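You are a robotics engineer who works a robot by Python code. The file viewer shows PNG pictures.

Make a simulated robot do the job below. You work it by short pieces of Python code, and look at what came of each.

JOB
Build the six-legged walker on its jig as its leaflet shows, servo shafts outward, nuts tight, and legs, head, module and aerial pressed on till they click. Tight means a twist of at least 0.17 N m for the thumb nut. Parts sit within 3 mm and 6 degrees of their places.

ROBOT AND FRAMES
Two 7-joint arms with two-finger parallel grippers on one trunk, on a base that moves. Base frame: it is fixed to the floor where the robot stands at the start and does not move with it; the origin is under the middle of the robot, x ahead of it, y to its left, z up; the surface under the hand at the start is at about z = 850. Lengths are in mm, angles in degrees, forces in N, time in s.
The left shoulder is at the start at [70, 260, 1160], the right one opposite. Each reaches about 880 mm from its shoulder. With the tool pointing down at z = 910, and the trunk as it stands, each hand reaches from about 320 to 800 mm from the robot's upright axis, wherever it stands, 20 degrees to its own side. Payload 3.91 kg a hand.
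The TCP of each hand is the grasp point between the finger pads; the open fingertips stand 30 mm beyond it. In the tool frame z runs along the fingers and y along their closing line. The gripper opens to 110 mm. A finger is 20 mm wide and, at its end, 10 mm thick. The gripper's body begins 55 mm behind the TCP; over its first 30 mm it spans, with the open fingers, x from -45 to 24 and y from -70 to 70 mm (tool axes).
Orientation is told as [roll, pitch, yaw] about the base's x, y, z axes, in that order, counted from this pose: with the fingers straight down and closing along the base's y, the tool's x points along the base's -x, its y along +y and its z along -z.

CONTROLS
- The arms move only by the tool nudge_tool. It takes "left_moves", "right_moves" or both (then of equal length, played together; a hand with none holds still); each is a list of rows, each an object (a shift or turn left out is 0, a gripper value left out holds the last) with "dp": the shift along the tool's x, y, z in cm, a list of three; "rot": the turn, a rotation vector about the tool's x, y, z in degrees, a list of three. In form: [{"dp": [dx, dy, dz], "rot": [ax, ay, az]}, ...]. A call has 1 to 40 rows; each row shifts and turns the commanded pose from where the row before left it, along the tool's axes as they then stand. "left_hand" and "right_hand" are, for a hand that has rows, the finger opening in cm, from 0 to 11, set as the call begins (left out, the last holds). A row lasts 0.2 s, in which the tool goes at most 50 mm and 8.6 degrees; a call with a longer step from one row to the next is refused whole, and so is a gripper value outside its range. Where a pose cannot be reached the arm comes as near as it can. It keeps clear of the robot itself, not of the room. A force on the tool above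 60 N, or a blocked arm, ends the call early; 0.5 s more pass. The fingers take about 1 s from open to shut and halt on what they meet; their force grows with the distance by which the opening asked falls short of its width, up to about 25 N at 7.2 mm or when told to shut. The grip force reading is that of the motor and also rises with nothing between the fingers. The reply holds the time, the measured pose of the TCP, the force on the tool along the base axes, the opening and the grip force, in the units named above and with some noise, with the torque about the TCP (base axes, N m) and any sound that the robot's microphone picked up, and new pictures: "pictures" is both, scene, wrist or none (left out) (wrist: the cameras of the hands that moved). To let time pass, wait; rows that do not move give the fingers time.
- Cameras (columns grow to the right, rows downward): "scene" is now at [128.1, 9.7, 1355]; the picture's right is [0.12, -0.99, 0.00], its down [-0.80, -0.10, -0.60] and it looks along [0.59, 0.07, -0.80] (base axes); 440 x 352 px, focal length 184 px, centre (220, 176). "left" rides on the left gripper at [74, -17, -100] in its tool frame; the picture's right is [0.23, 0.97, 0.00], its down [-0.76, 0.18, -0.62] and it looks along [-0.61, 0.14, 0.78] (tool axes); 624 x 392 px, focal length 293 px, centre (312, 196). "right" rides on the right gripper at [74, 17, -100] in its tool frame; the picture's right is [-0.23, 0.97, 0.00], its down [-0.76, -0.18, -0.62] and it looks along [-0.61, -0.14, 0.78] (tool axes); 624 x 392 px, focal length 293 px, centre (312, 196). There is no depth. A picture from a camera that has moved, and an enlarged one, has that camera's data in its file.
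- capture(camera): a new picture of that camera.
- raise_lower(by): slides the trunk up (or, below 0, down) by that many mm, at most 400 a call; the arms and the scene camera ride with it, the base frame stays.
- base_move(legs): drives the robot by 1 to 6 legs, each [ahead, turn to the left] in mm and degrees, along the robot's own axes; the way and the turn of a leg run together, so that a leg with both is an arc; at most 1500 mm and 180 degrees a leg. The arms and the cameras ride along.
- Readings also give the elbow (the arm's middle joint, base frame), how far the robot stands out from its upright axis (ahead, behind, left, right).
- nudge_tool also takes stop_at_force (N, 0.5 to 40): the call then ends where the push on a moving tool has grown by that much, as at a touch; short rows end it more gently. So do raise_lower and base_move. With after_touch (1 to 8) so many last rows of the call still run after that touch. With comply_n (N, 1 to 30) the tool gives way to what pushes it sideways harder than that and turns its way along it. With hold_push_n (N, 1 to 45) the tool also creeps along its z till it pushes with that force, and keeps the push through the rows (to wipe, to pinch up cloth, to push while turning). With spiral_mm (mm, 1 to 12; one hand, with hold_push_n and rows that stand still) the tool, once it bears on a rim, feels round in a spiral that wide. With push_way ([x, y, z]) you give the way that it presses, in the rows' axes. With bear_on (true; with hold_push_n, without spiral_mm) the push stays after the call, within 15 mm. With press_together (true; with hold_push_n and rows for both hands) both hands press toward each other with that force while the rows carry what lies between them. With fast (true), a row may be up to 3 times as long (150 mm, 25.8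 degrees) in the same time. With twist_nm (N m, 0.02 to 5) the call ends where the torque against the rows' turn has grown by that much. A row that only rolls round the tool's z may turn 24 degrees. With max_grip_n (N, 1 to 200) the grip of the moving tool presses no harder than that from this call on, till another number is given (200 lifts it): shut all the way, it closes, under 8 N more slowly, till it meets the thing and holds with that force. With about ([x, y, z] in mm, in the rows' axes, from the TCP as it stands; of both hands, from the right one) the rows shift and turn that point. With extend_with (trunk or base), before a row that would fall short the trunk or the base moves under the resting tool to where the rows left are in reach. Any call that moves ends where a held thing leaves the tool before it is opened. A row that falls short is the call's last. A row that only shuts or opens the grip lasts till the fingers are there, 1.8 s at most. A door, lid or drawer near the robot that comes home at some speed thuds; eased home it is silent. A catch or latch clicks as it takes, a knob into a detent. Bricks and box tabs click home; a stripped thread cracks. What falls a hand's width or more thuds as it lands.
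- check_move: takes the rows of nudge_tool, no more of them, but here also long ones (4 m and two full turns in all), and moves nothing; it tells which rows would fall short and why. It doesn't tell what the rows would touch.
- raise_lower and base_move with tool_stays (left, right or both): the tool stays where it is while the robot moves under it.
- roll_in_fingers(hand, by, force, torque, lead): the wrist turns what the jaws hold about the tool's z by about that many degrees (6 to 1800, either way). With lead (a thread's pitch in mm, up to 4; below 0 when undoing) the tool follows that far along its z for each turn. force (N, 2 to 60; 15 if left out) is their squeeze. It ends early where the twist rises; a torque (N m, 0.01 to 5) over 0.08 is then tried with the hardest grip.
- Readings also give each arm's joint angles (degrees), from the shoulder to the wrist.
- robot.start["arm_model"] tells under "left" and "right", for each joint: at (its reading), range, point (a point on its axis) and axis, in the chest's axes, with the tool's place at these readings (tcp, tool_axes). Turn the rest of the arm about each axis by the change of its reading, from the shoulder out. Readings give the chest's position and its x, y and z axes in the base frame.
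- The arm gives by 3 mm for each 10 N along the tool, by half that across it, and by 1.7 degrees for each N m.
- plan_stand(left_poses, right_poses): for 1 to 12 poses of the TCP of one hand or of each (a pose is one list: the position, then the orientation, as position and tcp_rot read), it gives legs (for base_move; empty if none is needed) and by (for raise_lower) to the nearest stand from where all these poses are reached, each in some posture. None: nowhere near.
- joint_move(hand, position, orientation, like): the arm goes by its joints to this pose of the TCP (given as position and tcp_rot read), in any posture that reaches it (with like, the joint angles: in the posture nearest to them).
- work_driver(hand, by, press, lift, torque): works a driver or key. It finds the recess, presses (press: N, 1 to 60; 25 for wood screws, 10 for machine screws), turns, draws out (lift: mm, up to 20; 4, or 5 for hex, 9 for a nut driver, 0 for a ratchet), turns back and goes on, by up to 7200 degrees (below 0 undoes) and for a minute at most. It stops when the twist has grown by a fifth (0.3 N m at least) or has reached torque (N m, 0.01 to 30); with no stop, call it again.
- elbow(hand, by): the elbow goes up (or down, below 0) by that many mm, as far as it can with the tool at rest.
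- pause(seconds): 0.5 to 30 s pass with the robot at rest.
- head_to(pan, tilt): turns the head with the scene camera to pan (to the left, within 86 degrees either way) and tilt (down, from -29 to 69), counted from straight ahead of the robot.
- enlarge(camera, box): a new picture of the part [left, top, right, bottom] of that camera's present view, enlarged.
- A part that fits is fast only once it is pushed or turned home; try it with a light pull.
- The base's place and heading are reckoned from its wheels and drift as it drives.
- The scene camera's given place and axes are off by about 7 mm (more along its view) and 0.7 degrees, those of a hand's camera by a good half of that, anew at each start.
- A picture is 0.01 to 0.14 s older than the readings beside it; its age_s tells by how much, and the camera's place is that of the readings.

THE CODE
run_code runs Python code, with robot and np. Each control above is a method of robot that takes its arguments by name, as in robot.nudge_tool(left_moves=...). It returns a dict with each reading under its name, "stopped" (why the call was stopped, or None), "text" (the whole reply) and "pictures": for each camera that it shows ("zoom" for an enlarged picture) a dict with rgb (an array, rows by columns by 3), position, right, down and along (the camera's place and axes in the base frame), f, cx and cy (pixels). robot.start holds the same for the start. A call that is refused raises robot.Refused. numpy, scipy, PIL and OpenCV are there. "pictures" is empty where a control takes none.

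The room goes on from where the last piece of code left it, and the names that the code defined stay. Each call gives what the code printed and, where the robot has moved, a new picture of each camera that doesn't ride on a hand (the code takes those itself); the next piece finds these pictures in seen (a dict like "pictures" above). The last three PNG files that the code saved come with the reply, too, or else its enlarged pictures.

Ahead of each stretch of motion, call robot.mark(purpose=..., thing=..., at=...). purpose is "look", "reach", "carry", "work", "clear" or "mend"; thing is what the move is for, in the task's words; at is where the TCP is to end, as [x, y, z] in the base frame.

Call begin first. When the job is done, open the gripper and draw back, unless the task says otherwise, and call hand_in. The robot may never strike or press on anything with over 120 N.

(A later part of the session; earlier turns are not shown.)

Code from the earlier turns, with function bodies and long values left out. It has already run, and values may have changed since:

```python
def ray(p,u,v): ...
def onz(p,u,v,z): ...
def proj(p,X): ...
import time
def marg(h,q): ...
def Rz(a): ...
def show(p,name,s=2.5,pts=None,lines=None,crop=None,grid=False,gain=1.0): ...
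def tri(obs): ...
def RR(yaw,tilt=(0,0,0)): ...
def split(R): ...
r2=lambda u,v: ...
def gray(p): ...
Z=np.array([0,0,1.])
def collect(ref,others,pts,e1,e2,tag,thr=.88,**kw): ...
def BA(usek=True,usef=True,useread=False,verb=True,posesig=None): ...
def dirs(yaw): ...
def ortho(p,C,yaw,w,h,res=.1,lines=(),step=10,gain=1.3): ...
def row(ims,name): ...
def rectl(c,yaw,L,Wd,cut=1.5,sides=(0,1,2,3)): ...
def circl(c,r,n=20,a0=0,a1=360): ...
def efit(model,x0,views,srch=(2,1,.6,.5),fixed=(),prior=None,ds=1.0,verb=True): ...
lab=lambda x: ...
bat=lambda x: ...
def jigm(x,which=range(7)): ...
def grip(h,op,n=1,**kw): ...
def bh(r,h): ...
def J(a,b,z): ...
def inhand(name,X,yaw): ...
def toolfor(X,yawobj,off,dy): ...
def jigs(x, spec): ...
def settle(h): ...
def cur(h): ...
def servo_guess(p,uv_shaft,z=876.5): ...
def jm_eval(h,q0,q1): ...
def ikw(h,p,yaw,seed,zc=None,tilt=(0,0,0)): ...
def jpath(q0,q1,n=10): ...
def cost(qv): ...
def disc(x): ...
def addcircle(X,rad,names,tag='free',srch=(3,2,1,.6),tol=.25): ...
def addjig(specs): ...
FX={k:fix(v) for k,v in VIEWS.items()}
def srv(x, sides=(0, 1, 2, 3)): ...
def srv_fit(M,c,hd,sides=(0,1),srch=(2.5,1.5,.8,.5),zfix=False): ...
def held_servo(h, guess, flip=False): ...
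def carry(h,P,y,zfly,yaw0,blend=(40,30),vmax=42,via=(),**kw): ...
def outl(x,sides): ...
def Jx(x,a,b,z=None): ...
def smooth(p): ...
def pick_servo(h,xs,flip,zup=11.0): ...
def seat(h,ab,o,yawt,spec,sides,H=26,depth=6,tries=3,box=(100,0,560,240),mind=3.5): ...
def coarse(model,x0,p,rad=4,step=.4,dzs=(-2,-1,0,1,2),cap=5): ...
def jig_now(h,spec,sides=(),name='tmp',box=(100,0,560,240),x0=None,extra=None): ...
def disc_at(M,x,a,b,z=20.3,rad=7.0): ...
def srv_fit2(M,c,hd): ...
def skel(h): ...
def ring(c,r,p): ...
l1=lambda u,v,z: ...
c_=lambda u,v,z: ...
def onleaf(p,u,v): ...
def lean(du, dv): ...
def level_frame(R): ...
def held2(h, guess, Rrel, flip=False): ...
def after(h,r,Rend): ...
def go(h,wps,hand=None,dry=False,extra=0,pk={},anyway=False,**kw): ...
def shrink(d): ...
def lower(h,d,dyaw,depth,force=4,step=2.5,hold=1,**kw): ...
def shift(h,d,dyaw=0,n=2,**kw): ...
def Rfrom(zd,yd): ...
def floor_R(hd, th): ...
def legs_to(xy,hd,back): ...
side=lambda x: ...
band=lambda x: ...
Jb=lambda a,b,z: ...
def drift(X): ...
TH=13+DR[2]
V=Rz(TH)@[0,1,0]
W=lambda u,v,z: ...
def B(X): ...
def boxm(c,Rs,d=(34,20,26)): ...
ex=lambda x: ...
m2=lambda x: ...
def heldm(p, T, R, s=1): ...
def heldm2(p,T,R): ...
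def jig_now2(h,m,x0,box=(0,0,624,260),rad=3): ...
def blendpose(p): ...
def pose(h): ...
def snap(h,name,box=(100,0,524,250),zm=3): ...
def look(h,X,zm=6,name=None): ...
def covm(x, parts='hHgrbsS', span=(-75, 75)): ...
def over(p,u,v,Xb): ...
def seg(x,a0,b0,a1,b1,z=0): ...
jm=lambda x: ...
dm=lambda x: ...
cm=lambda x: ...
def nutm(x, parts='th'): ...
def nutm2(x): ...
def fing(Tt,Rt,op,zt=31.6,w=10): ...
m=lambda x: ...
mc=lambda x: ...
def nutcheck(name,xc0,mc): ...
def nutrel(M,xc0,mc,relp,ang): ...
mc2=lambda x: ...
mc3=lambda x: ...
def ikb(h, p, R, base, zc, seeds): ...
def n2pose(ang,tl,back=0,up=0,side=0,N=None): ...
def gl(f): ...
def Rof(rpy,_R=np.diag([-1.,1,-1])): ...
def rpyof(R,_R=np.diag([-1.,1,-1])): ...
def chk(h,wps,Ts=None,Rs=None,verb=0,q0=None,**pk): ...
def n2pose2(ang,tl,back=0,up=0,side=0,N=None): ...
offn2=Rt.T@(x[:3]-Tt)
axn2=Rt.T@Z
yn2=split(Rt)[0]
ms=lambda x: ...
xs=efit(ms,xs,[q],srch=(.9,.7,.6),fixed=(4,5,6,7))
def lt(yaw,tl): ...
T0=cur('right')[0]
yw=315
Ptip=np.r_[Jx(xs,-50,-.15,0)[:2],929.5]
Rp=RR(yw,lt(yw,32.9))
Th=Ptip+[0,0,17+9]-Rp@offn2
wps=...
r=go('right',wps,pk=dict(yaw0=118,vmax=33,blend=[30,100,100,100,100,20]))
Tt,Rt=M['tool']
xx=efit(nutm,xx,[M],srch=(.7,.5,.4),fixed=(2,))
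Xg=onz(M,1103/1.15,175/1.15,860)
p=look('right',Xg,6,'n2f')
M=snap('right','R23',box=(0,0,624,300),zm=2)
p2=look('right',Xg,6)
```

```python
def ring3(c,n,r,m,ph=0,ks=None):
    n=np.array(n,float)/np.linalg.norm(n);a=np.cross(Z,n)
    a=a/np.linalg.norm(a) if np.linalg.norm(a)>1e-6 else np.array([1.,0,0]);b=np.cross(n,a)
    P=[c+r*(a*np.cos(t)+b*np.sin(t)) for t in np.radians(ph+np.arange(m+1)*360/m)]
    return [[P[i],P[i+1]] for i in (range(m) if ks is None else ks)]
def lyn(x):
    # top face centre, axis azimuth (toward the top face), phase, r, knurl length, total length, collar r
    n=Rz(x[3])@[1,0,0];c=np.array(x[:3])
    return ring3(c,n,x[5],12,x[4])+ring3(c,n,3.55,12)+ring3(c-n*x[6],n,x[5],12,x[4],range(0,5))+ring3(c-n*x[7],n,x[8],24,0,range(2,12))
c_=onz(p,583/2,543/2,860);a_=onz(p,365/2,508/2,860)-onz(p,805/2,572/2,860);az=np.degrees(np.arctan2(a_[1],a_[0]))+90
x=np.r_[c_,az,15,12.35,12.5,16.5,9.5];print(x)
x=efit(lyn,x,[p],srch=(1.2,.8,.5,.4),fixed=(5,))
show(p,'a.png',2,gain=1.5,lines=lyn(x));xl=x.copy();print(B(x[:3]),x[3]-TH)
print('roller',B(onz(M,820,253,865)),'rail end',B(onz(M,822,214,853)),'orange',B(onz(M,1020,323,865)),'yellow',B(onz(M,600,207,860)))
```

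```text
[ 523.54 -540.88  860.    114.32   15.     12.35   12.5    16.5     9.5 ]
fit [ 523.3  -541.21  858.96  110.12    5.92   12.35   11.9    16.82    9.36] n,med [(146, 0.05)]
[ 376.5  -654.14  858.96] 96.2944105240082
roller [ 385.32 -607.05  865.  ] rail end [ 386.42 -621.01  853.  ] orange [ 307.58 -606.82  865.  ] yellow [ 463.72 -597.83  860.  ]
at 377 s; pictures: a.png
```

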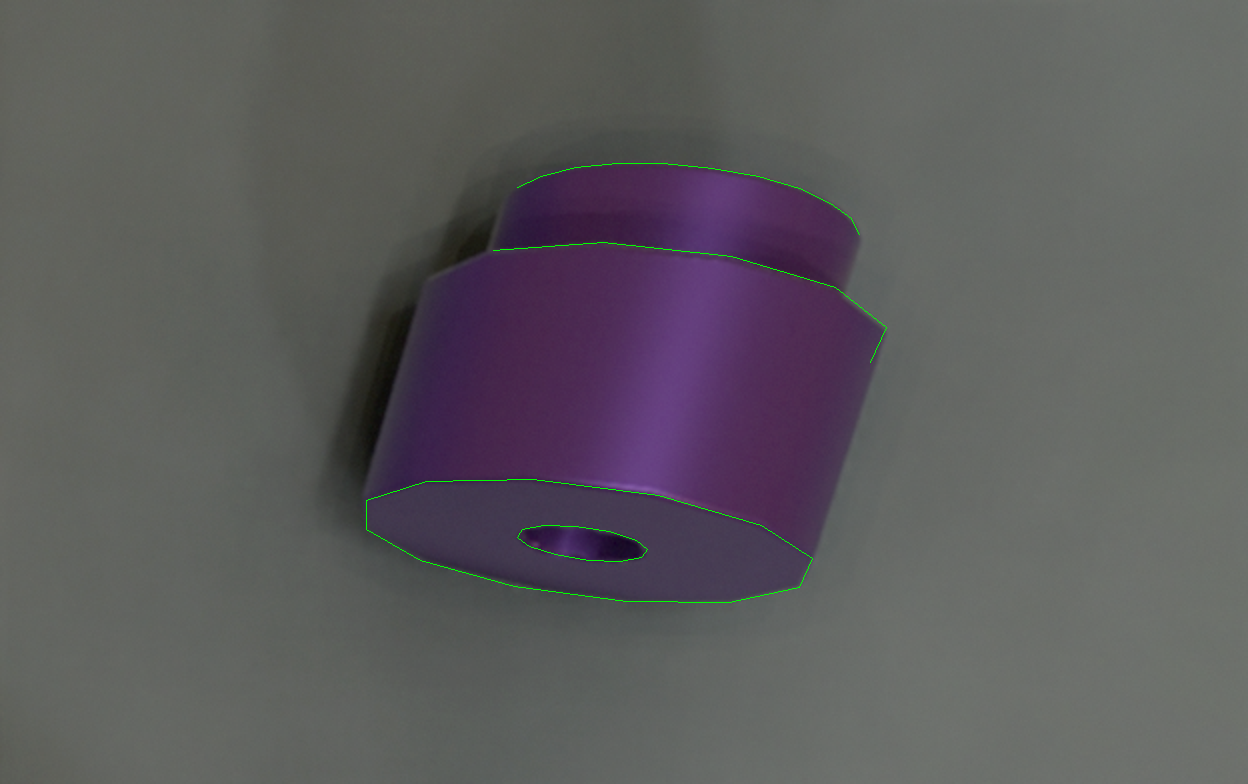

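```python
yw=xl[3];nn=Rz(yw)@[1,0,0];Kc=xl[:3]-nn*6.0;Kc[2]=859.4
Rg=RR(yw,lt(yw,40));offk=np.array([-1,0,25.0]);Tg=Kc-Rg@offk
robot.mark(purpose='mend',thing='second thumb nut',at=Tg.tolist())
wps=[(Tg+[0,0,45]+nn*12,yw+3,lt(yw,38)),(Tg+[0,0,8],yw,lt(yw,40))]
r=go('right',wps,hand=40,pk=dict(yaw0=136,vmax=25,blend=25));bh(r,'right')
p=look('right',Kc,3,'n2g');Tt,Rt=p['tool']
lyn2=lambda x:ring3(np.array(x[:3]),Rz(x[3])@[1,0,0],x[5],12,x[4],range(0,6))+ring3(np.array(x[:3])-Rz(x[3])@[x[6],0,0],Rz(x[3])@[1,0,0],x[5],12,x[4],range(0,6))+ring3(np.array(x[:3])-Rz(x[3])@[x[7],0,0],Rz(x[3])@[1,0,0],x[8],24,0,range(0,12))
x=coarse(lyn2,xl,p,rad=3);x=efit(lyn2,x,[p],srch=(.7,.5,.4),fixed=(4,5,6,7,8))
show(p,'a.png',2,gain=1.5,lines=lyn2(x)+fing(Tt,Rt,41));Kn=x[:3]-Rz(x[3])@[6,0,0];print(Kn,Kn-Rt@offk-Tt,split(Rt))
```

```text
t=378.6 r p=[519.7, -533.2, 888.7] rot=[-0.3, 40.1, 109.8] F=[-0.4, -0.5, 0.7] M=[0.0, 0.03, -0.01] open=39.8 gf=0.0 q=[72, 95, -127, 80, -34, -31, -2] cz=1305.6
fit [ 524.45 -540.57  859.53  110.24    5.92   12.35   11.9    16.82    9.36] n,med [(96, 0.07)]
[ 526.53 -546.2   859.53] [ 0.94  0.64 -9.29] (np.float64(109.87734181344264), array([-37.52, -13.87,  -0.  ]))
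at 379 s; pictures: scene, a.png
```

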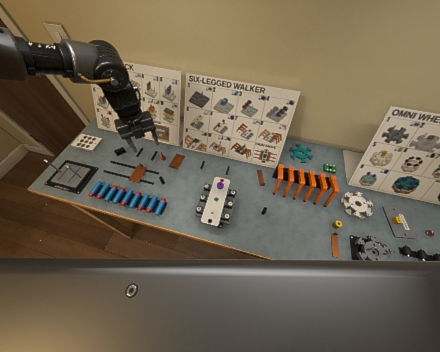

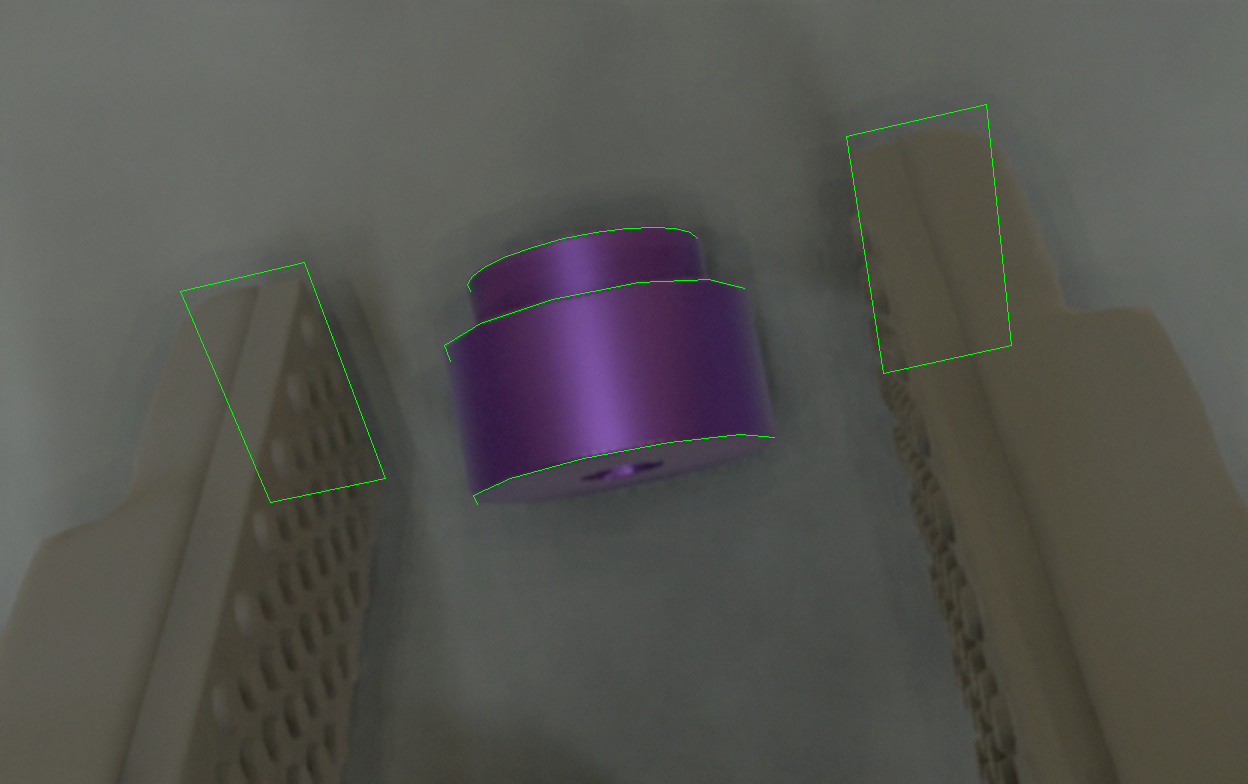

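```python
r=lower('right',[.94,.64],.3,10,force=3,step=2.5)
r=grip('right',0,max_grip_n=12);bh(r,'right')
def lyfit(name,x0):
    p=look('right',x0[:3]-Rz(x0[3])@[6,0,0],3,name);Tt,Rt=p['tool']
    x=coarse(lyn2,x0,p,rad=2.5);x=efit(lyn2,x,[p],srch=(.7,.5,.4),fixed=(4,5,6,7,8))
    Kn=x[:3]-Rz(x[3])@[6,0,0];print('knurl centre in tool',Rt.T@(Kn-Tt),split(Rt));return p,x
p,x=lyfit('n2h',x);Tt,Rt=p['tool'];show(p,'a.png',2,gain=1.5,lines=lyn2(x))
```

```text
t=380.5 r p=[521.2, -532.1, 878.7] rot=[-0.1, 40.1, 109.8] F=[-1.4, 1.6, 2.9] M=[-0.01, 0.09, -0.03] open=39.8 gf=0.1 q=[71, 94, -129, 79, -32, -30, 0] cz=1305.5 stopped in row 5 (right hand): the force on the tool changed by as much as was asked; the commanded pose now lies on the row's line, as far along as the tool got
t=382.1 r p=[521.5, -531.6, 878.6] rot=[0.0, 40.4, 110.3] F=[-0.5, 0.4, 3.0] M=[-0.06, 0.0, 0.03] open=22.7 gf=12.2 q=[71, 93, -129, 80, -32, -30, 0] cz=1305.5
fit [ 525.27 -540.9   858.75  110.35    5.92   12.35   11.9    16.82    9.36] n,med [(93, 0.07)]
knurl centre in tool [-0.49 -0.41 25.46] (np.float64(110.20280920761881), array([-37.99, -14.04,  -0.  ]))
at 382 s; pictures: scene, a.png
```

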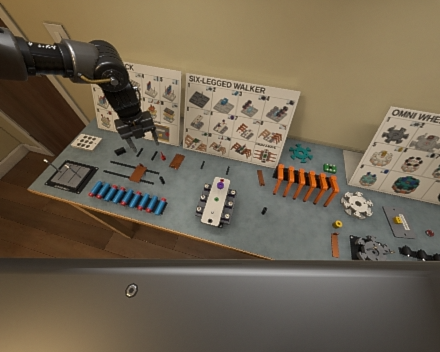

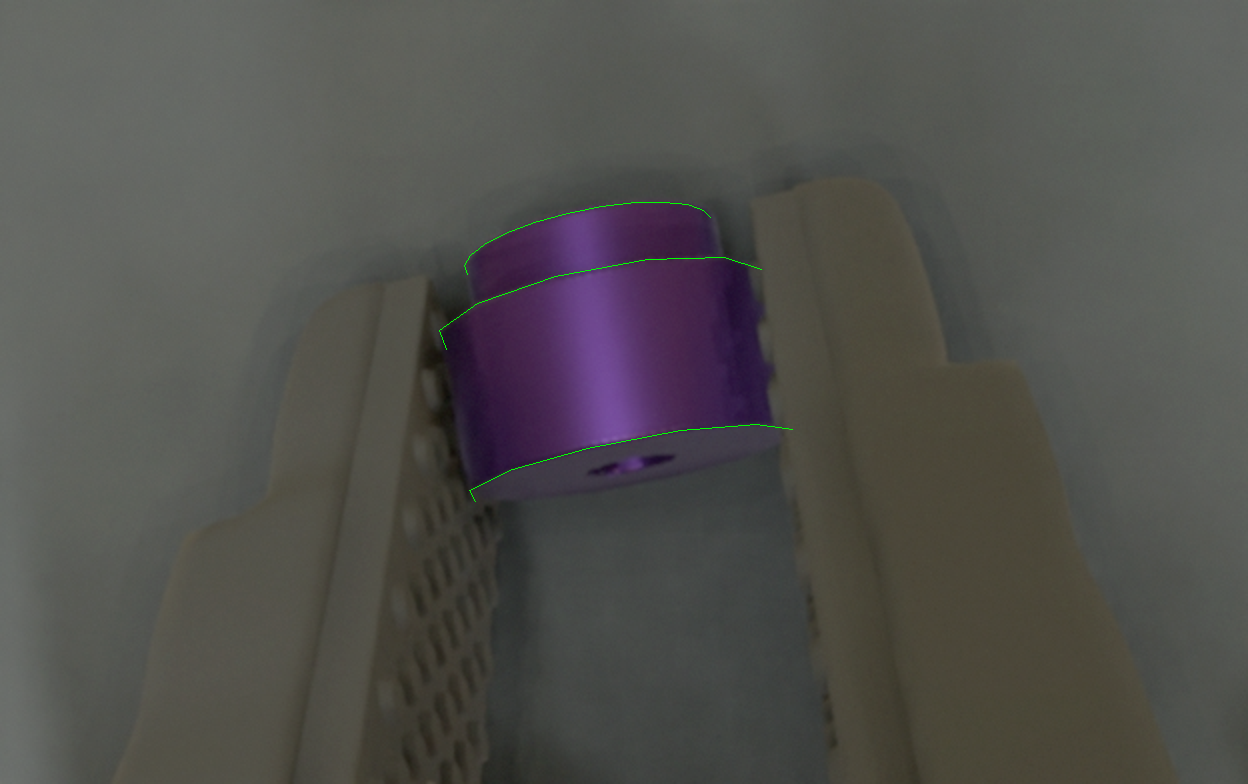

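```python
Ta,Ra=p['tool'];offL=Ra.T@(x[:3]-Ta);axL=Ra.T@(Rz(x[3])@[1,0,0]);print(offL,axL)
r=shift('right',[0,0,25],n=3)
Tt,Rt=cur('right');x1=x.copy();x1[:3]=Tt+Rt@offL
p,x1=lyfit('n2i',x1);show(p,'a.png',2,gain=1.5,lines=lyn2(x1))
time.sleep(2.0)
p,x2=lyfit('n2j',x1)
```

```text
[-5.05 -0.4  21.56] [-0.76  0.   -0.65]
t=383.2 r p=[520.3, -531.1, 903.9] rot=[0.0, 40.4, 110.3] F=[-0.2, -0.5, 0.7] M=[0.02, -0.02, 0.03] open=22.7 gf=12.2 q=[72, 98, -124, 82, -37, -32, -4] cz=1305.8
fit [ 524.72 -540.22  883.52  110.46    5.92   12.35   11.9    16.82    9.36] n,med [(94, 0.08)]
knurl centre in tool [-0.46 -0.3  25.47] (np.float64(110.23077608956218), array([-37.85, -14.09,  -0.  ]))
fit [ 524.71 -540.19  883.65  110.44    5.92   12.35   11.9    16.82    9.36] n,med [(95, 0.08)]
knurl centre in tool [-0.4  -0.3  25.35] (np.float64(110.23077608956218), array([-37.85, -14.09,  -0.  ]))
at 383 s; pictures: scene, a.png
```

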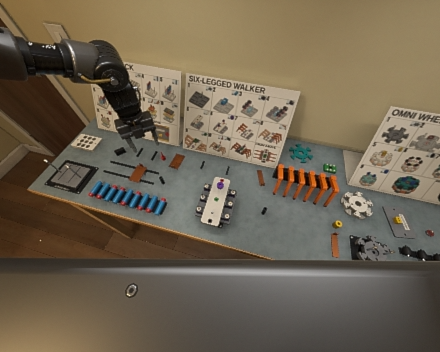

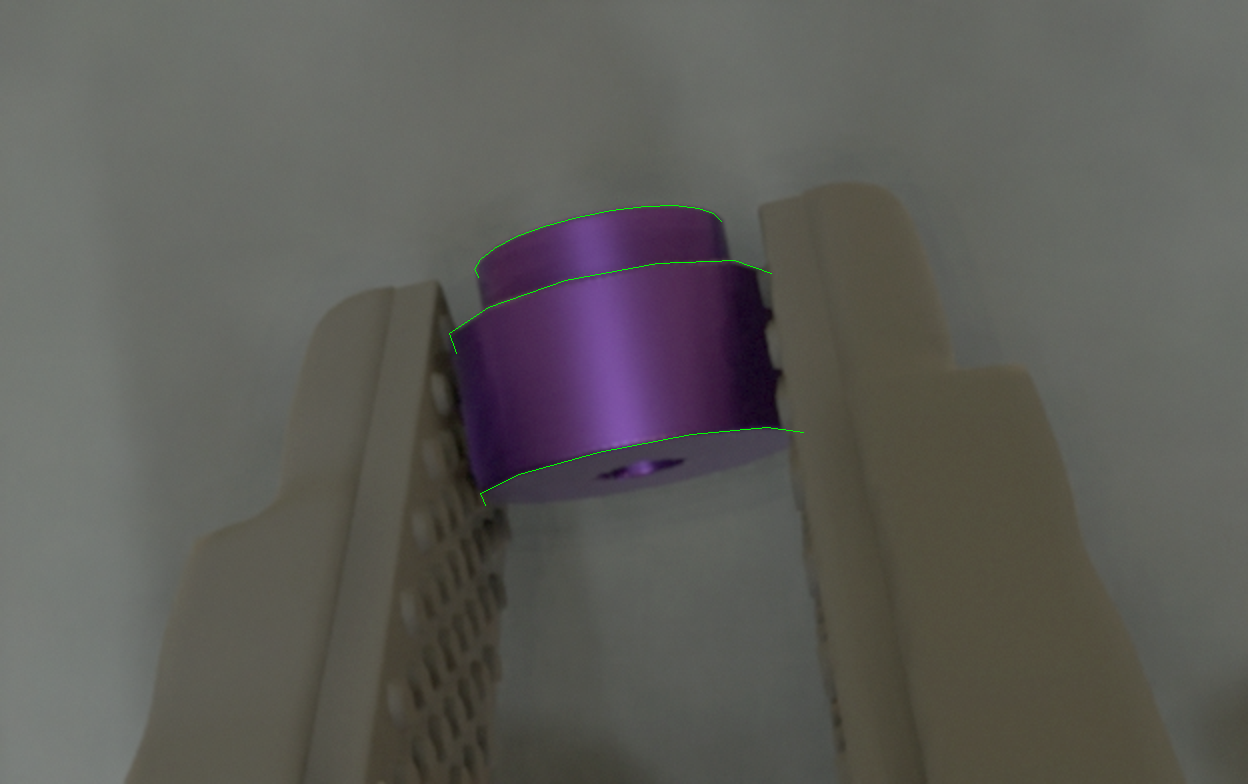

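```python
offL=Rt.T@(x2[:3]-Tt);tl2=np.degrees(np.arccos(-axL[2]));print(offL,tl2)
def postpose(yw,gap):
    t=lt(yw+180,tl2);R=RR(yw,t);return Ptip+[0,0,16.8+gap]-R@offL,yw,t
for yw in (110,125,140,155,170):
    a=postpose(yw,10);q_,e=ikw('right',a[0],yw,[85,15,-108,120,-45,-20,80],tilt=a[2]);print(yw,q_.round(),round(e,1),marg('right',q_).round(),RR(yw,a[2])@axL)
T0=cur('right')[0];yw=135;a=postpose(yw,12)
wps=[(T0+[0,0,45]+V*25,112,lt(112,36)),(W(445,-560,975),115,lt(122,25)),(W(535,-420,982),120,lean(-12,10)),(W(540,-190,1003),128,lean(-8,-2)),(W(465,50,1010),yw,lt(yw+180,20)),(a[0]+[0,0,25]-V*25,yw,lt(yw+180,46)),a]
poses=chk('right',wps,verb=4,yaw0=110,vmax=30,wmax=6,blend=[30,100,100,100,100,20])
```

```text
[-4.97 -0.28 21.46] 49.5033540609282
110 [ 62.  31. -98. 131. -28. -35.  74.] 0.0 [108.  54.  49.  13.  56.  80.  98.] [-0. -0.  1.]
125 [ 67.  30. -99. 125. -32. -17.  67.] 0.0 [103.  53.  48.  19.  52.  98. 105.] [-0. -0.  1.]
140 [  71.   28. -100.  117.  -36.    0.   58.] 0.0 [ 99.  51.  47.  27.  48. 115. 114.] [-0. -0.  1.]
155 [  76.   22. -103.  109.  -40.   15.   48.] 0.0 [ 94.  45.  44.  35.  44. 100. 124.] [-0. -0.  1.]
170 [  80.   15. -107.  100.  -44.   29.   37.] 0.0 [ 90.  38.  40.  44.  40.  86. 135.] [-0. -0.  1.]
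37 ik err 0.0 end [  72.   29. -102.  120.  -32.   -5.   62.] minmarg [ 70.  43.  27.  17.   6.  83. 104.] every row is in reach
[ 377. -641.  908.] [  70.   98. -120.   84.  -38.  -32.   -4.] e0 elbow [ 203. -464. 1301.] wrist [ 363. -520. 1055.]
[ 424. -577.  966.] [ 71. 102. -99.  92. -57. -25.  -6.] e0 elbow [ 187. -466. 1317.] wrist [ 402. -489. 1134.]
[ 495. -482.  979.] [ 70.  95. -88.  95. -66. -18.  -0.] e0 elbow [ 233. -458. 1307.] wrist [ 462. -430. 1158.]
[ 533. -371.  987.] [ 73.  87. -84. 102. -73. -15.  11.] e0 elbow [ 280. -441. 1294.] wrist [ 497. -346. 1172.]
[ 538. -253.  997.] [ 84.  78. -93. 112. -78. -12.  27.] e0 elbow [ 336. -413. 1293.] wrist [ 508. -249. 1185.]
[ 521. -136. 1004.] [  98.   65. -109.  120.  -71.   -4.   42.] e0 elbow [ 400. -363. 1321.] wrist [ 510. -154. 1193.]
[ 487.  -22. 1008.] [ 100.   52. -114.  123.  -61.    3.   54.] e0 elbow [ 453. -298. 1336.] wrist [ 503.  -64. 1192.]
[ 434.   84. 1006.] [  94.   43. -110.  124.  -51.    4.   63.] e0 elbow [ 485. -241. 1314.] wrist [ 476.   13. 1177.]
[360. 177. 997.] [  83.   35. -105.  127.  -40.   -3.   68.] e0 elbow [ 499. -192. 1256.] wrist [ 424.   73. 1143.]
[328. 241. 968.] [  72.   29. -102.  120.  -32.   -5.   62.] e0 elbow [ 492. -154. 1190.] wrist [ 403.  117. 1092.]
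at 383 s; pictures: scene
```

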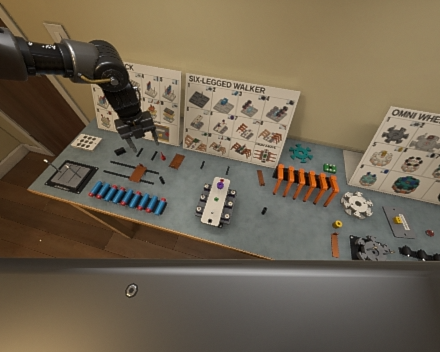

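```python
yw=140;a=postpose(yw,12)
wps=[(T0+[0,0,45]+V*25,112,lt(112,36)),(W(445,-560,975),115,lt(122,25)),(W(538,-420,980),120,lean(-13,10)),(W(542,-190,1003),128,lean(-9,-2)),(W(465,50,1010),yw,lt(yw+180,20)),(a[0]+[0,0,25]-V*25,yw,lt(yw+180,46)),a]
robot.mark(purpose='carry',thing='second thumb nut',at=(a[0]-[0,0,16]).tolist())
r=go('right',wps,pk=dict(yaw0=110,vmax=30,wmax=6,blend=[30,100,100,100,100,20]));bh(r,'right')
Tt,Rt=cur('right');Xn=Tt+Rt@offL;print(Xn,Rt@axL,Ptip)
p=look('right',Xn-[0,0,18],3,'n2k');show(p,'a.png',2,gain=1.4,pts=[Xn,Xn-[0,0,16.8],Ptip])
q=look('scene',Xn-[0,0,15],6,'SP6');show(q,'b.png',5,gain=1.3,crop=(120,90,320,270),pts=[Xn,Ptip])
```

```text
t=390.9 r p=[265.8, 318.8, 966.6] rot=[0.3, -49.6, 139.6] F=[-0.2, -0.5, 0.5] M=[-0.02, -0.02, 0.02] open=22.7 gf=12.4 q=[66, 28, -93, 117, -42, 0, 57] cz=1306.1
[250.85 331.56 956.42] [0. 0. 1.] [249.2  330.24 929.5 ]
at 391 s; pictures: scene, a.png, b.png
```

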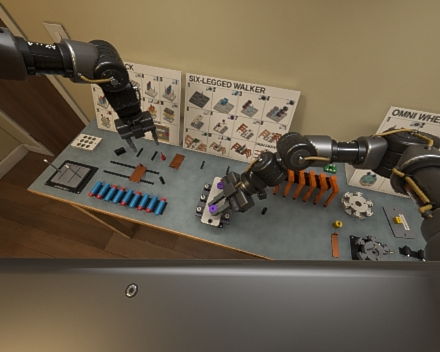

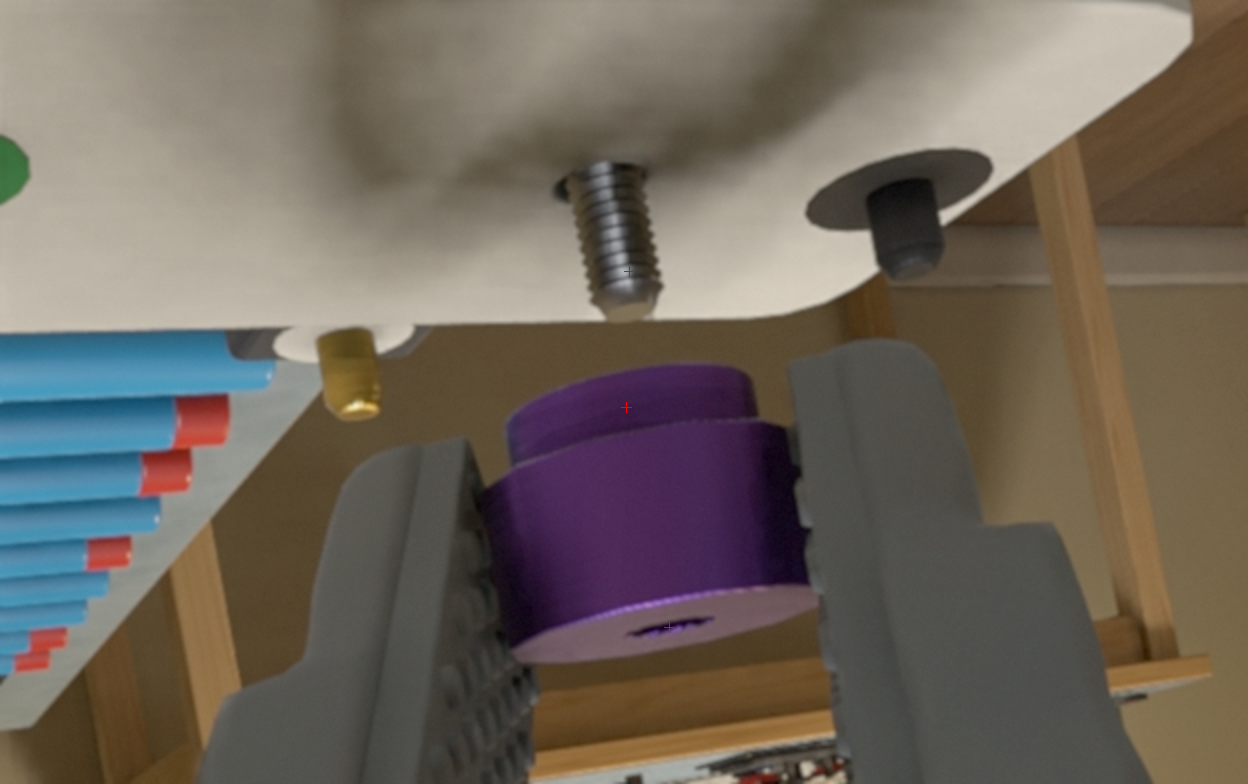

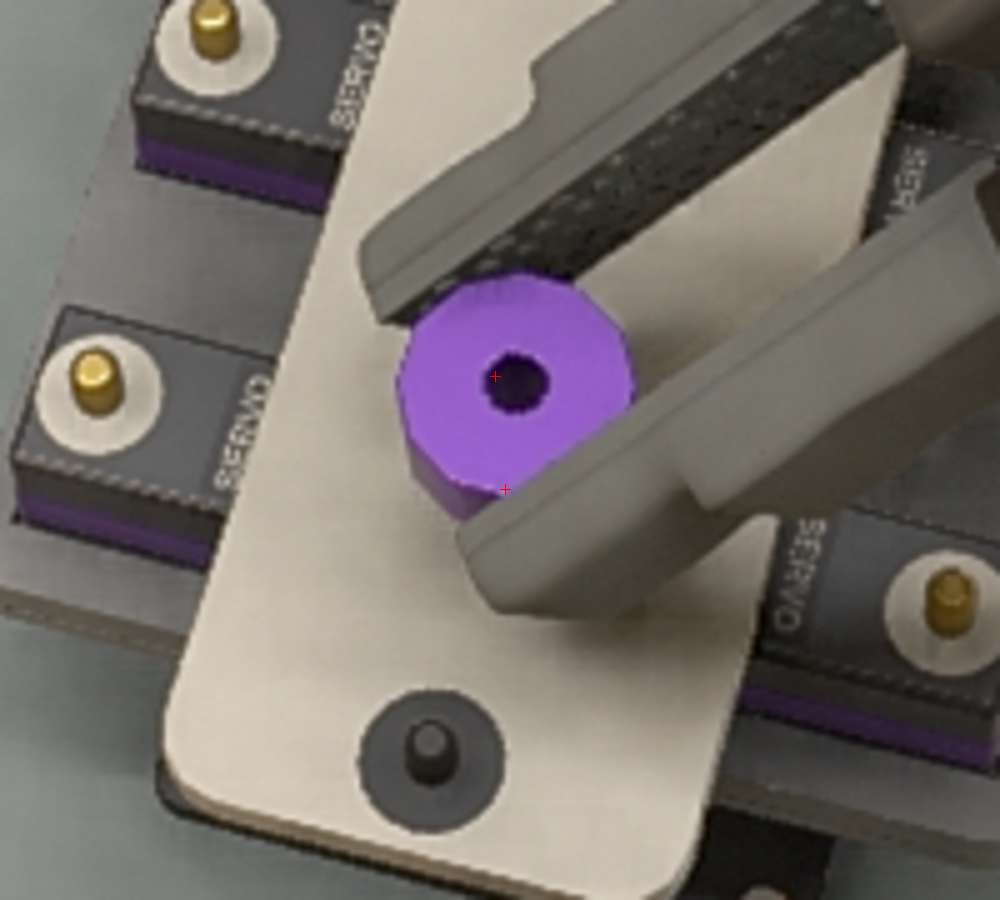

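```python
q5=FX['SP5'];tip5=onz(q5,170+46.8,130+49.4,xs[2]+10)
mb=lambda x:covm(x,'b')+covm(x,'S',span=(-80,-10))+covm(x,'s',span=(-80,-66))
xa=efit(mb,xs,[q5],srch=(.9,.7,.6),fixed=(2,3,4,5,6,7));xb=efit(mb,coarse(mb,xs,q,rad=2,dzs=(0,)),[q],srch=(.9,.7,.6),fixed=(2,3,4,5,6,7))
tip6=tip5+xb[:3]-xa[:3];print(tip5,tip6)
Xp,e=tri([(p,626/2,311/2),(q,*proj(q,tip6))]);print('post',Xp,e)
Xn,e=tri([(p,671/2,627/2),(q,120+517/5,90+382/5)]);print('nut',Xn,e)
Xb,e=tri([(p,898/2,189/2),(q,120+432/5,90+760/5)]);print('black disc',Xb,e)
print(Xp-Xn)
show(p,'a.png',2,gain=1.4,lines=circl(Xn,12.35,24)+circl(Xn-[0,0,11.9],12.35,24)+circl(Xn-[0,0,16.8],9.36,24)+circl(Xp-[0,0,1.3],3)+circl(Xp-[0,0,10],3)+circl(Xb,8))
```

```text
fit [297.77 342.9  921.24  14.4   57.87   3.66   8.03  78.1 ] n,med [(132, 0.09)]
fit [297.61 342.95 921.24  14.4   57.87   3.66   8.03  78.1 ] n,med [(132, 0.09)]
[248.59 329.97 931.24] [248.43 330.02 931.24]
post [248.84 330.59 931.9 ] [0.88 0.88]
nut [251.77 329.71 956.48] [0.52 0.52]
black disc [222.16 324.   922.09] [0.62 0.62]
[ -2.93   0.88 -24.59]
at 391 s; pictures: a.png
```

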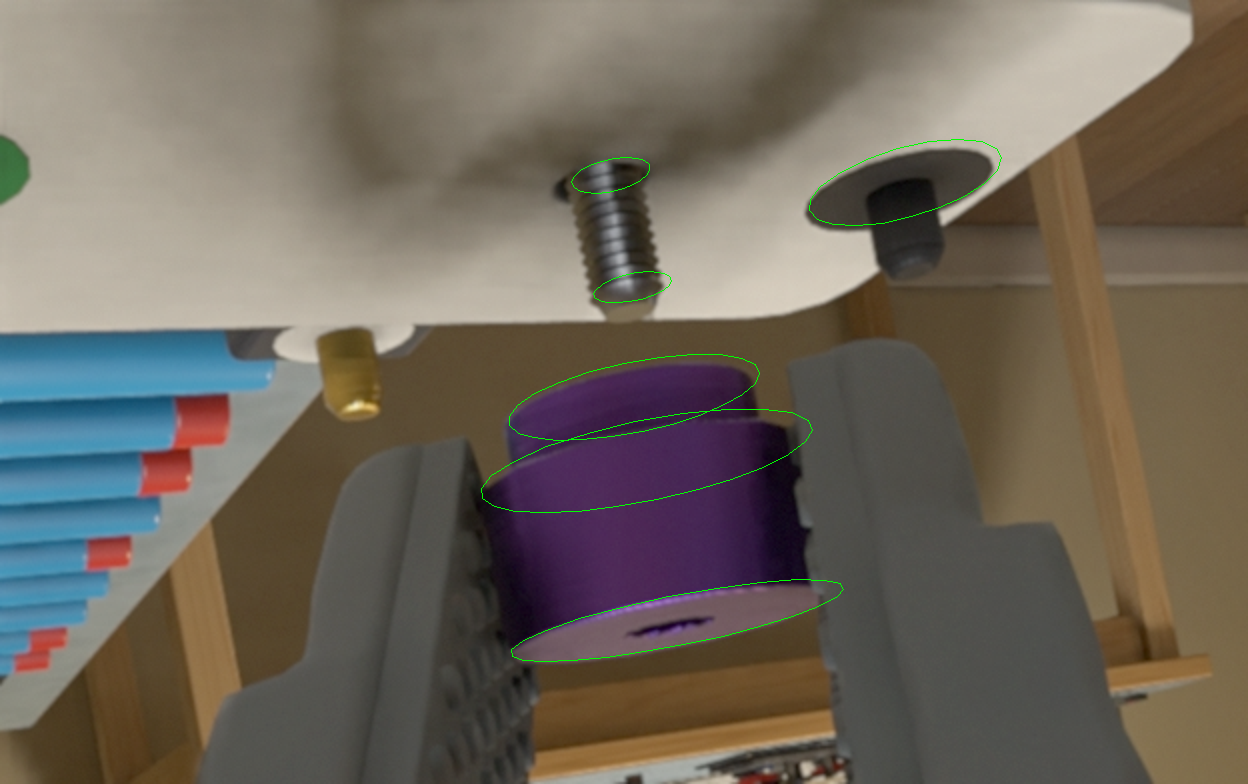

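```python
def mixpt(p,uv,q,uvq,X0):
    X=np.array(X0,float);o,d=ray(p,*uv);h=np.r_[d[:2],0]/np.linalg.norm(d[:2]);l=np.cross(Z,h)
    for i in range(4):
        Xh=o+d*((X-o)@h)/(d@h);Xs=onz(q,*uvq,Xh[2]);X=Xh+h*((Xs-Xh)@h)
    return X
Xp=mixpt(p,(626/2,311/2),q,proj(q,tip6),Xp);Xn=mixpt(p,(671/2,627/2),q,(120+517/5,90+382/5),Xn);print(Xp,Xn,Xp-Xn)
d_=Xp-Xn
r=shift('right',[d_[0]*.95,d_[1]*.95,-5.5],n=2)
Tt,Rt=cur('right');Xn_=Tt+Rt@offL
p=look('right',Xn_-[0,0,14],3,'n2l');show(p,'a.png',2,gain=1.4)
q=look('scene',Xn_-[0,0,10],6,'SP7');show(q,'b.png',5,gain=1.3,crop=(120,90,320,270))
```

```text
[249.46 331.12 932.25] [252.12 330.04 956.68] [ -2.66   1.08 -24.43]
t=391.5 r p=[263.2, 319.7, 960.0] rot=[0.3, -49.5, 139.6] F=[0.1, -1.1, 0.2] M=[-0.02, -0.01, -0.03] open=22.7 gf=12.0 q=[66, 28, -93, 116, -42, -1, 56] cz=1306.1
at 392 s; pictures: scene, a.png, b.png
```

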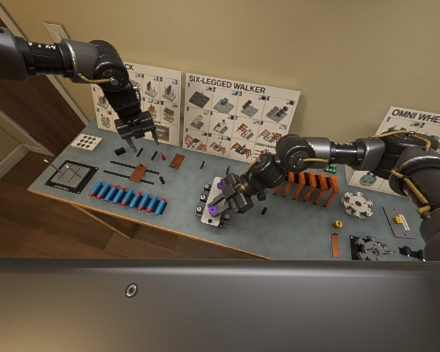

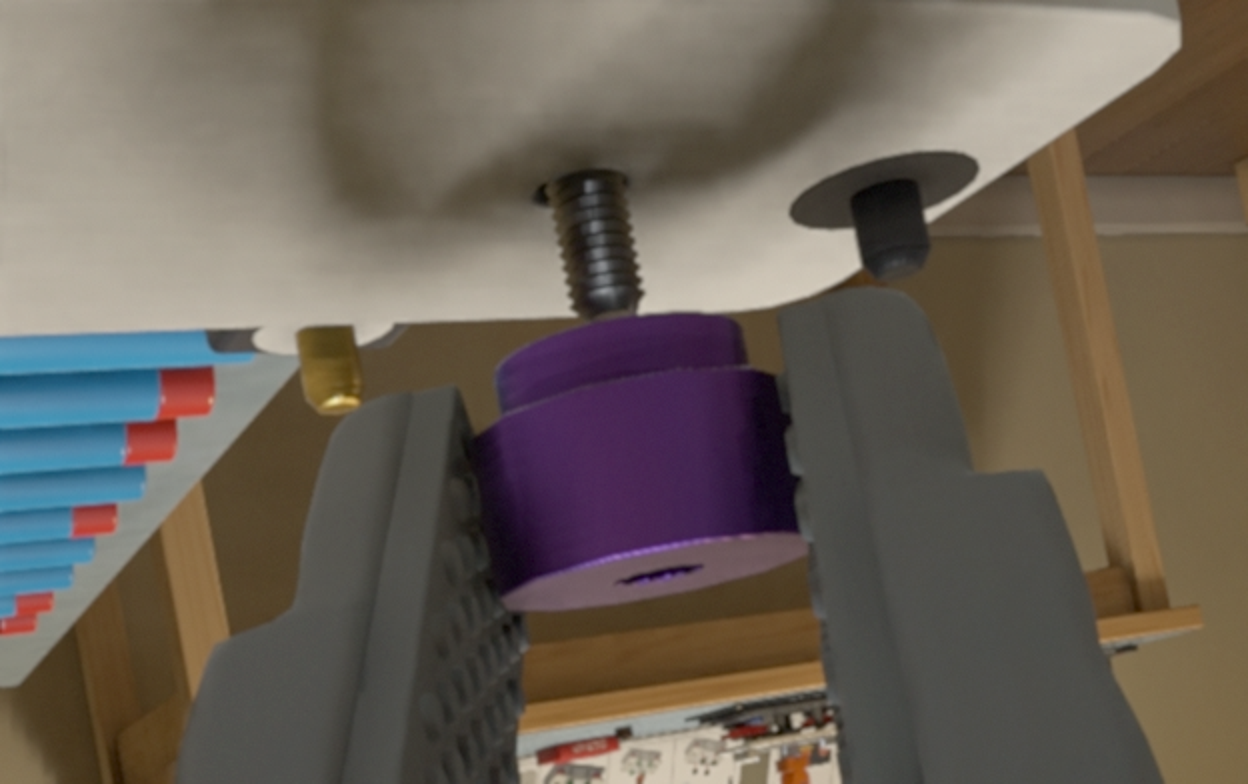

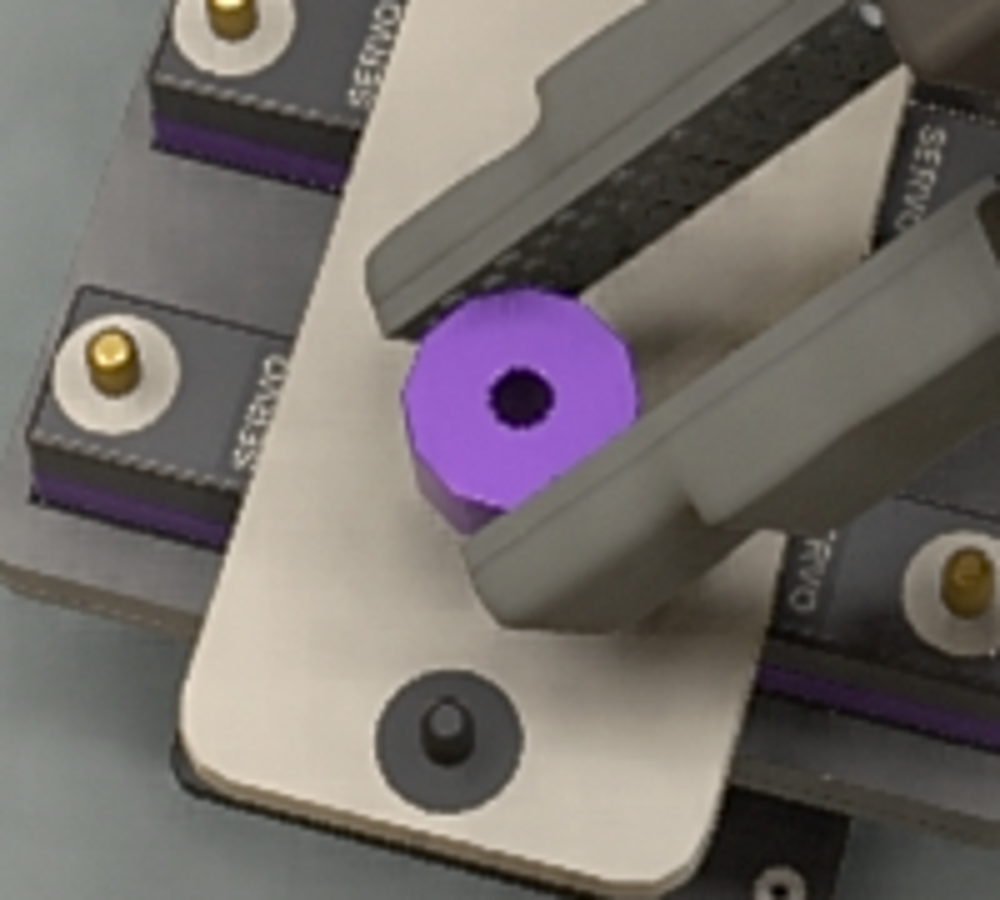

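```python
xb=efit(mb,coarse(mb,xs,q,rad=2,dzs=(0,)),[q],srch=(.9,.7,.6),fixed=(2,3,4,5,6,7));tip6=tip5+xb[:3]-xa[:3]
Xp=mixpt(p,(608.5/2,313/2),q,proj(q,tip6),Xp);Xn=mixpt(p,(660/2,576/2),q,(120+521/5,90+397/5),Xn);d_=Xp-Xn;print(Xp,Xn,d_)
if np.linalg.norm(d_[:2])<1.5:
    r=lower('right',d_[:2],0,10,force=3,step=1.5)
    Tt,Rt=cur('right');Xn_=Tt+Rt@offL
    p=look('right',Xn_-[0,0,12],3,'n2m');show(p,'a.png',2,gain=1.4)
```

```text
fit [297.7  342.91 921.24  14.4   57.87   3.66   8.03  78.1 ] n,med [(132, 0.08)]
[249.66 331.03 930.76] [250.11 330.47 950.74] [ -0.45   0.56 -19.98]
t=393.9 r p=[261.2, 319.4, 952.3] rot=[0.1, -49.6, 139.6] F=[-0.2, -0.6, 0.9] M=[-0.01, 0.0, 0.05] open=22.7 gf=12.7 q=[65, 28, -94, 115, -41, -1, 55] cz=1306.1 stopped in row 8 (right hand): the force on the tool changed by as much as was asked; the commanded pose now lies on the row's line, as far along as the tool got
at 394 s; pictures: scene, a.png
```

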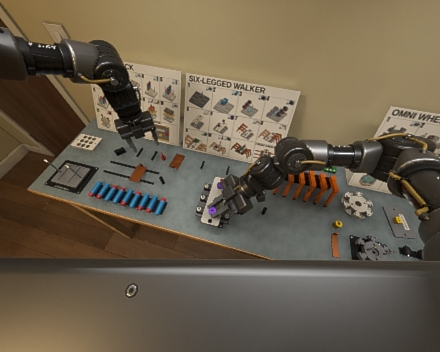

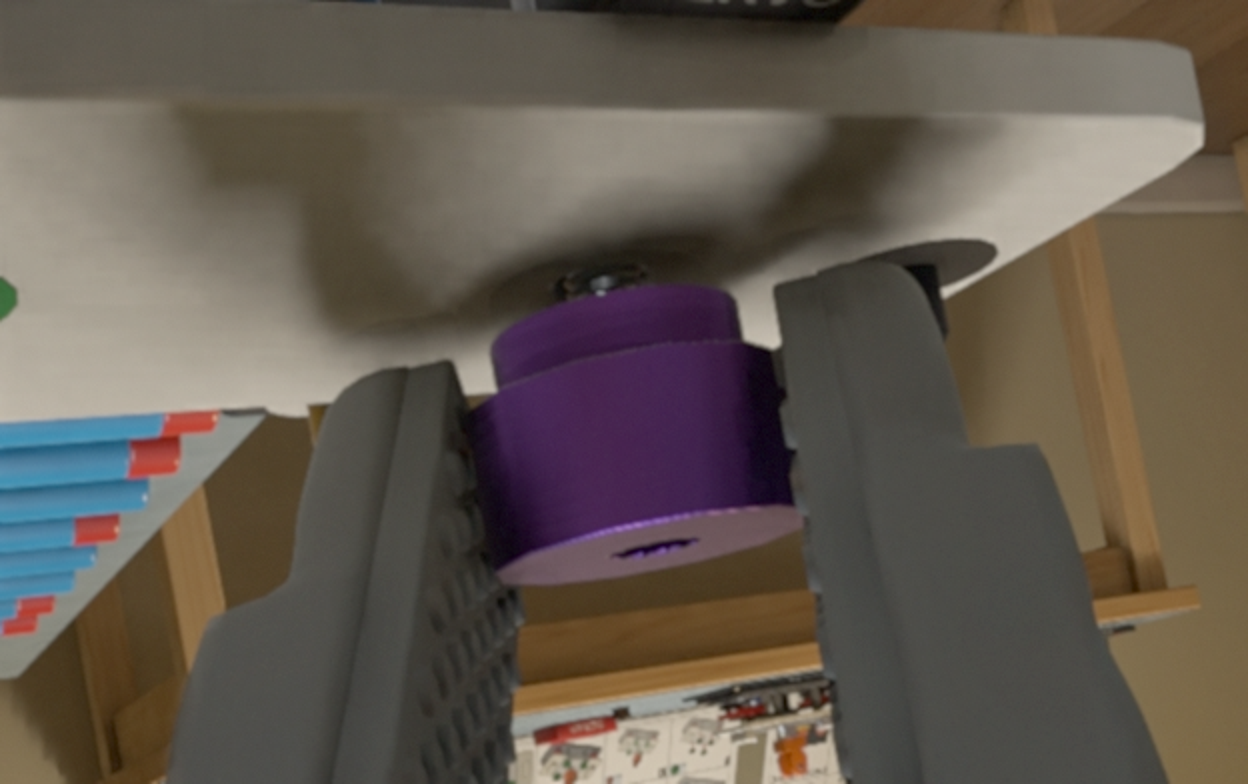

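```python
Tt,Rt=cur('right');Xn=Tt+Rt@offL;y0_=split(Rt)[0]
robot.mark(purpose='work',thing='second thumb nut',at=(Xn+[0,0,23.5]).tolist())
r=grip('right',36);bh(r,'right')
p=look('right',Xn-[0,0,12],3,'n2n');show(p,'a.png',1.5,gain=1.4)
wps=[]
for f_ in np.linspace(0,1,9)[1:]:
    yy=y0_+90*f_**1.5;tt=lt(yy+180,tl2*(1-f_));oo=offL*(1-f_)+np.array([-.3,-.2,23.5])*f_
    wps.append((Xn-RR(yy,tt)@oo,yy,tt))
poses=chk('right',wps,verb=3,yaw0=140,vmax=20,wmax=7,blend=5)
```

```text
t=394.4 r p=[261.5, 319.5, 952.0] rot=[0.1, -49.6, 139.5] F=[-0.2, -0.5, 0.6] M=[0.03, 0.02, 0.01] open=35.6 gf=0.1 q=[65, 28, -94, 115, -41, -1, 55] cz=1306.1
19 ik err 0.0 end [  98.  -12. -115.  114.  -62.   -3.   13.] minmarg [ 72.  11.  31.  29.  22. 107. 114.] every row is in reach
[329. 244. 953.] [ 66.  27. -94. 115. -42.  -1.  55.] e0 elbow [ 482. -146. 1160.] wrist [ 414.  130. 1079.]
[329. 249. 958.] [ 75.  19. -99. 113. -51.   1.  57.] e0 elbow [ 503.  -87. 1206.] wrist [ 413.  170. 1109.]
[328. 254. 961.] [  84.    9. -105.  110.  -55.    6.   52.] e0 elbow [ 507.  -22. 1256.] wrist [ 406.  212. 1129.]
[326. 258. 963.] [  91.    0. -111.  108.  -57.    8.   43.] e0 elbow [ 496.   34. 1299.] wrist [ 387.  245. 1143.]
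[323. 260. 965.] [  95.   -7. -114.  108.  -59.    7.   32.] e0 elbow [ 478.   77. 1328.] wrist [ 360.  263. 1151.]
[319. 261. 966.] [  98.  -11. -115.  111.  -60.    1.   20.] e0 elbow [ 463.  102. 1342.] wrist [ 332.  265. 1155.]
[317. 260. 966.] [  98.  -12. -115.  114.  -62.   -3.   13.] e0 elbow [ 458.  110. 1344.] wrist [ 317.  260. 1156.]
at 394 s; pictures: scene, a.png
```

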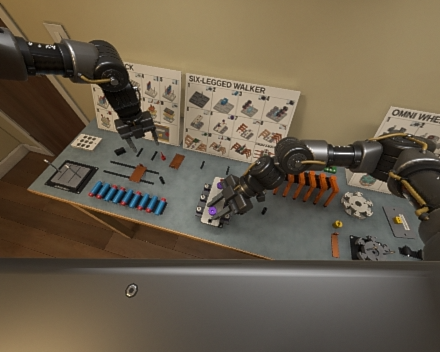

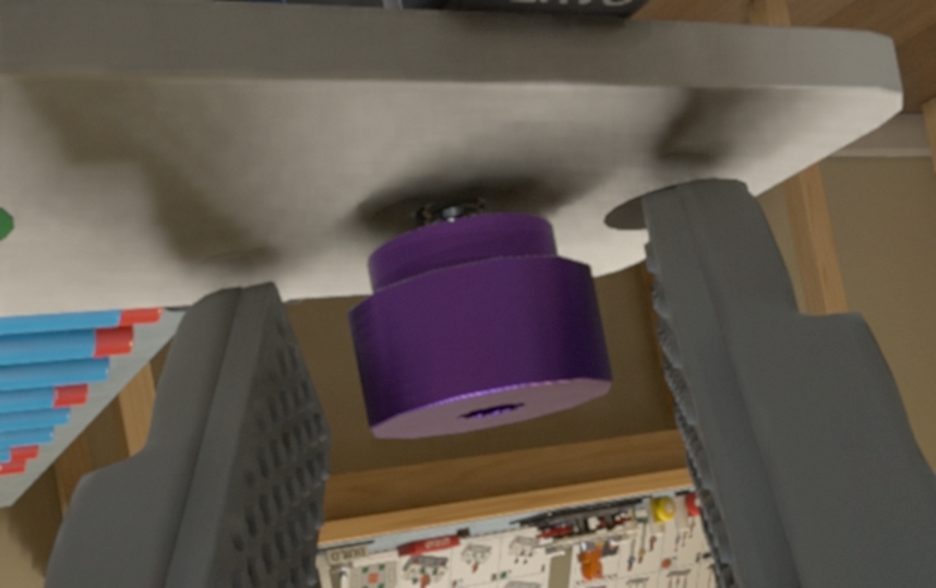

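```python
print(Xn,Ptip);Xe=np.r_[Ptip[:2],941.6]
wps=[]
for f_ in np.linspace(0,1,9)[1:]:
    yy=y0_+90*f_**1.5;tt=lt(yy+180,tl2*(1-f_));oo=offL*(1-f_)+np.array([-.3,-.2,23.5])*f_
    wps.append((Xn*(1-f_)+Xe*f_+[0,0,2.5*np.sin(np.pi*f_)]-RR(yy,tt)@oo,yy,tt))
r=go('right',wps,pk=dict(yaw0=140,vmax=20,wmax=7,blend=5));bh(r,'right')
M=snap('right','R24',box=(130,0,500,250),zm=3);Tt,Rt=M['tool']
mc4=lambda x:covm(x,'gsS',span=(-40,25))
xs2=coarse(mc4,xs,M,rad=3);xs2=efit(mc4,xs2,[M],srch=(.7,.5,.4),fixed=(4,5,6,7))
xx=np.r_[Xe,0,12.35,3.55];best=None
for an in (0,7.5,15,22.5):
    xx[3]=an;y_=coarse(nutm,xx,M,rad=3,dzs=(0,));y_=efit(nutm,y_,[M],srch=(.7,.5,.4),fixed=(4,),verb=False);print(y_,Rt.T@(y_[:3]-Tt))
show(M,'a.png',1.15,gain=1.3,lines=mc4(xs2)+nutm(y_));print('post in tool',Rt.T@(Jx(xs2,-50,-.15,0)-Tt),split(Rt))
```

```text
[247.11 332.25 942.5 ] [249.2  330.24 929.5 ]
t=398.7 r p=[248.9, 329.6, 965.4] rot=[0.1, -0.1, -130.2] F=[0.1, 0.6, -0.9] M=[-0.01, 0.0, 0.0] open=35.6 gf=0.1 q=[93, -10, -110, 113, -70, -6, 11] cz=1309.8
fit [296.65 343.3  920.14  14.48  57.87   3.66   8.03  78.1 ] n,med [(128, 0.03)]
[248.08 330.38 941.01  -2.78  12.35   3.49] [-0.62 -1.8  24.32]
[248.09 330.4  941.05  -2.72  12.35   3.48] [-0.6  -1.8  24.28]
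[248.18 330.45 941.24  26.38  12.35   3.47] [-0.51 -1.77 24.09]
[248.09 330.39 941.03  27.26  12.35   3.49] [-0.61 -1.8  24.3 ]
post in tool [-0.27 -1.96 45.19] (np.float64(-130.27117218858842), array([-0.29, -0.22, -0.  ]))
at 399 s; pictures: scene, a.png
```

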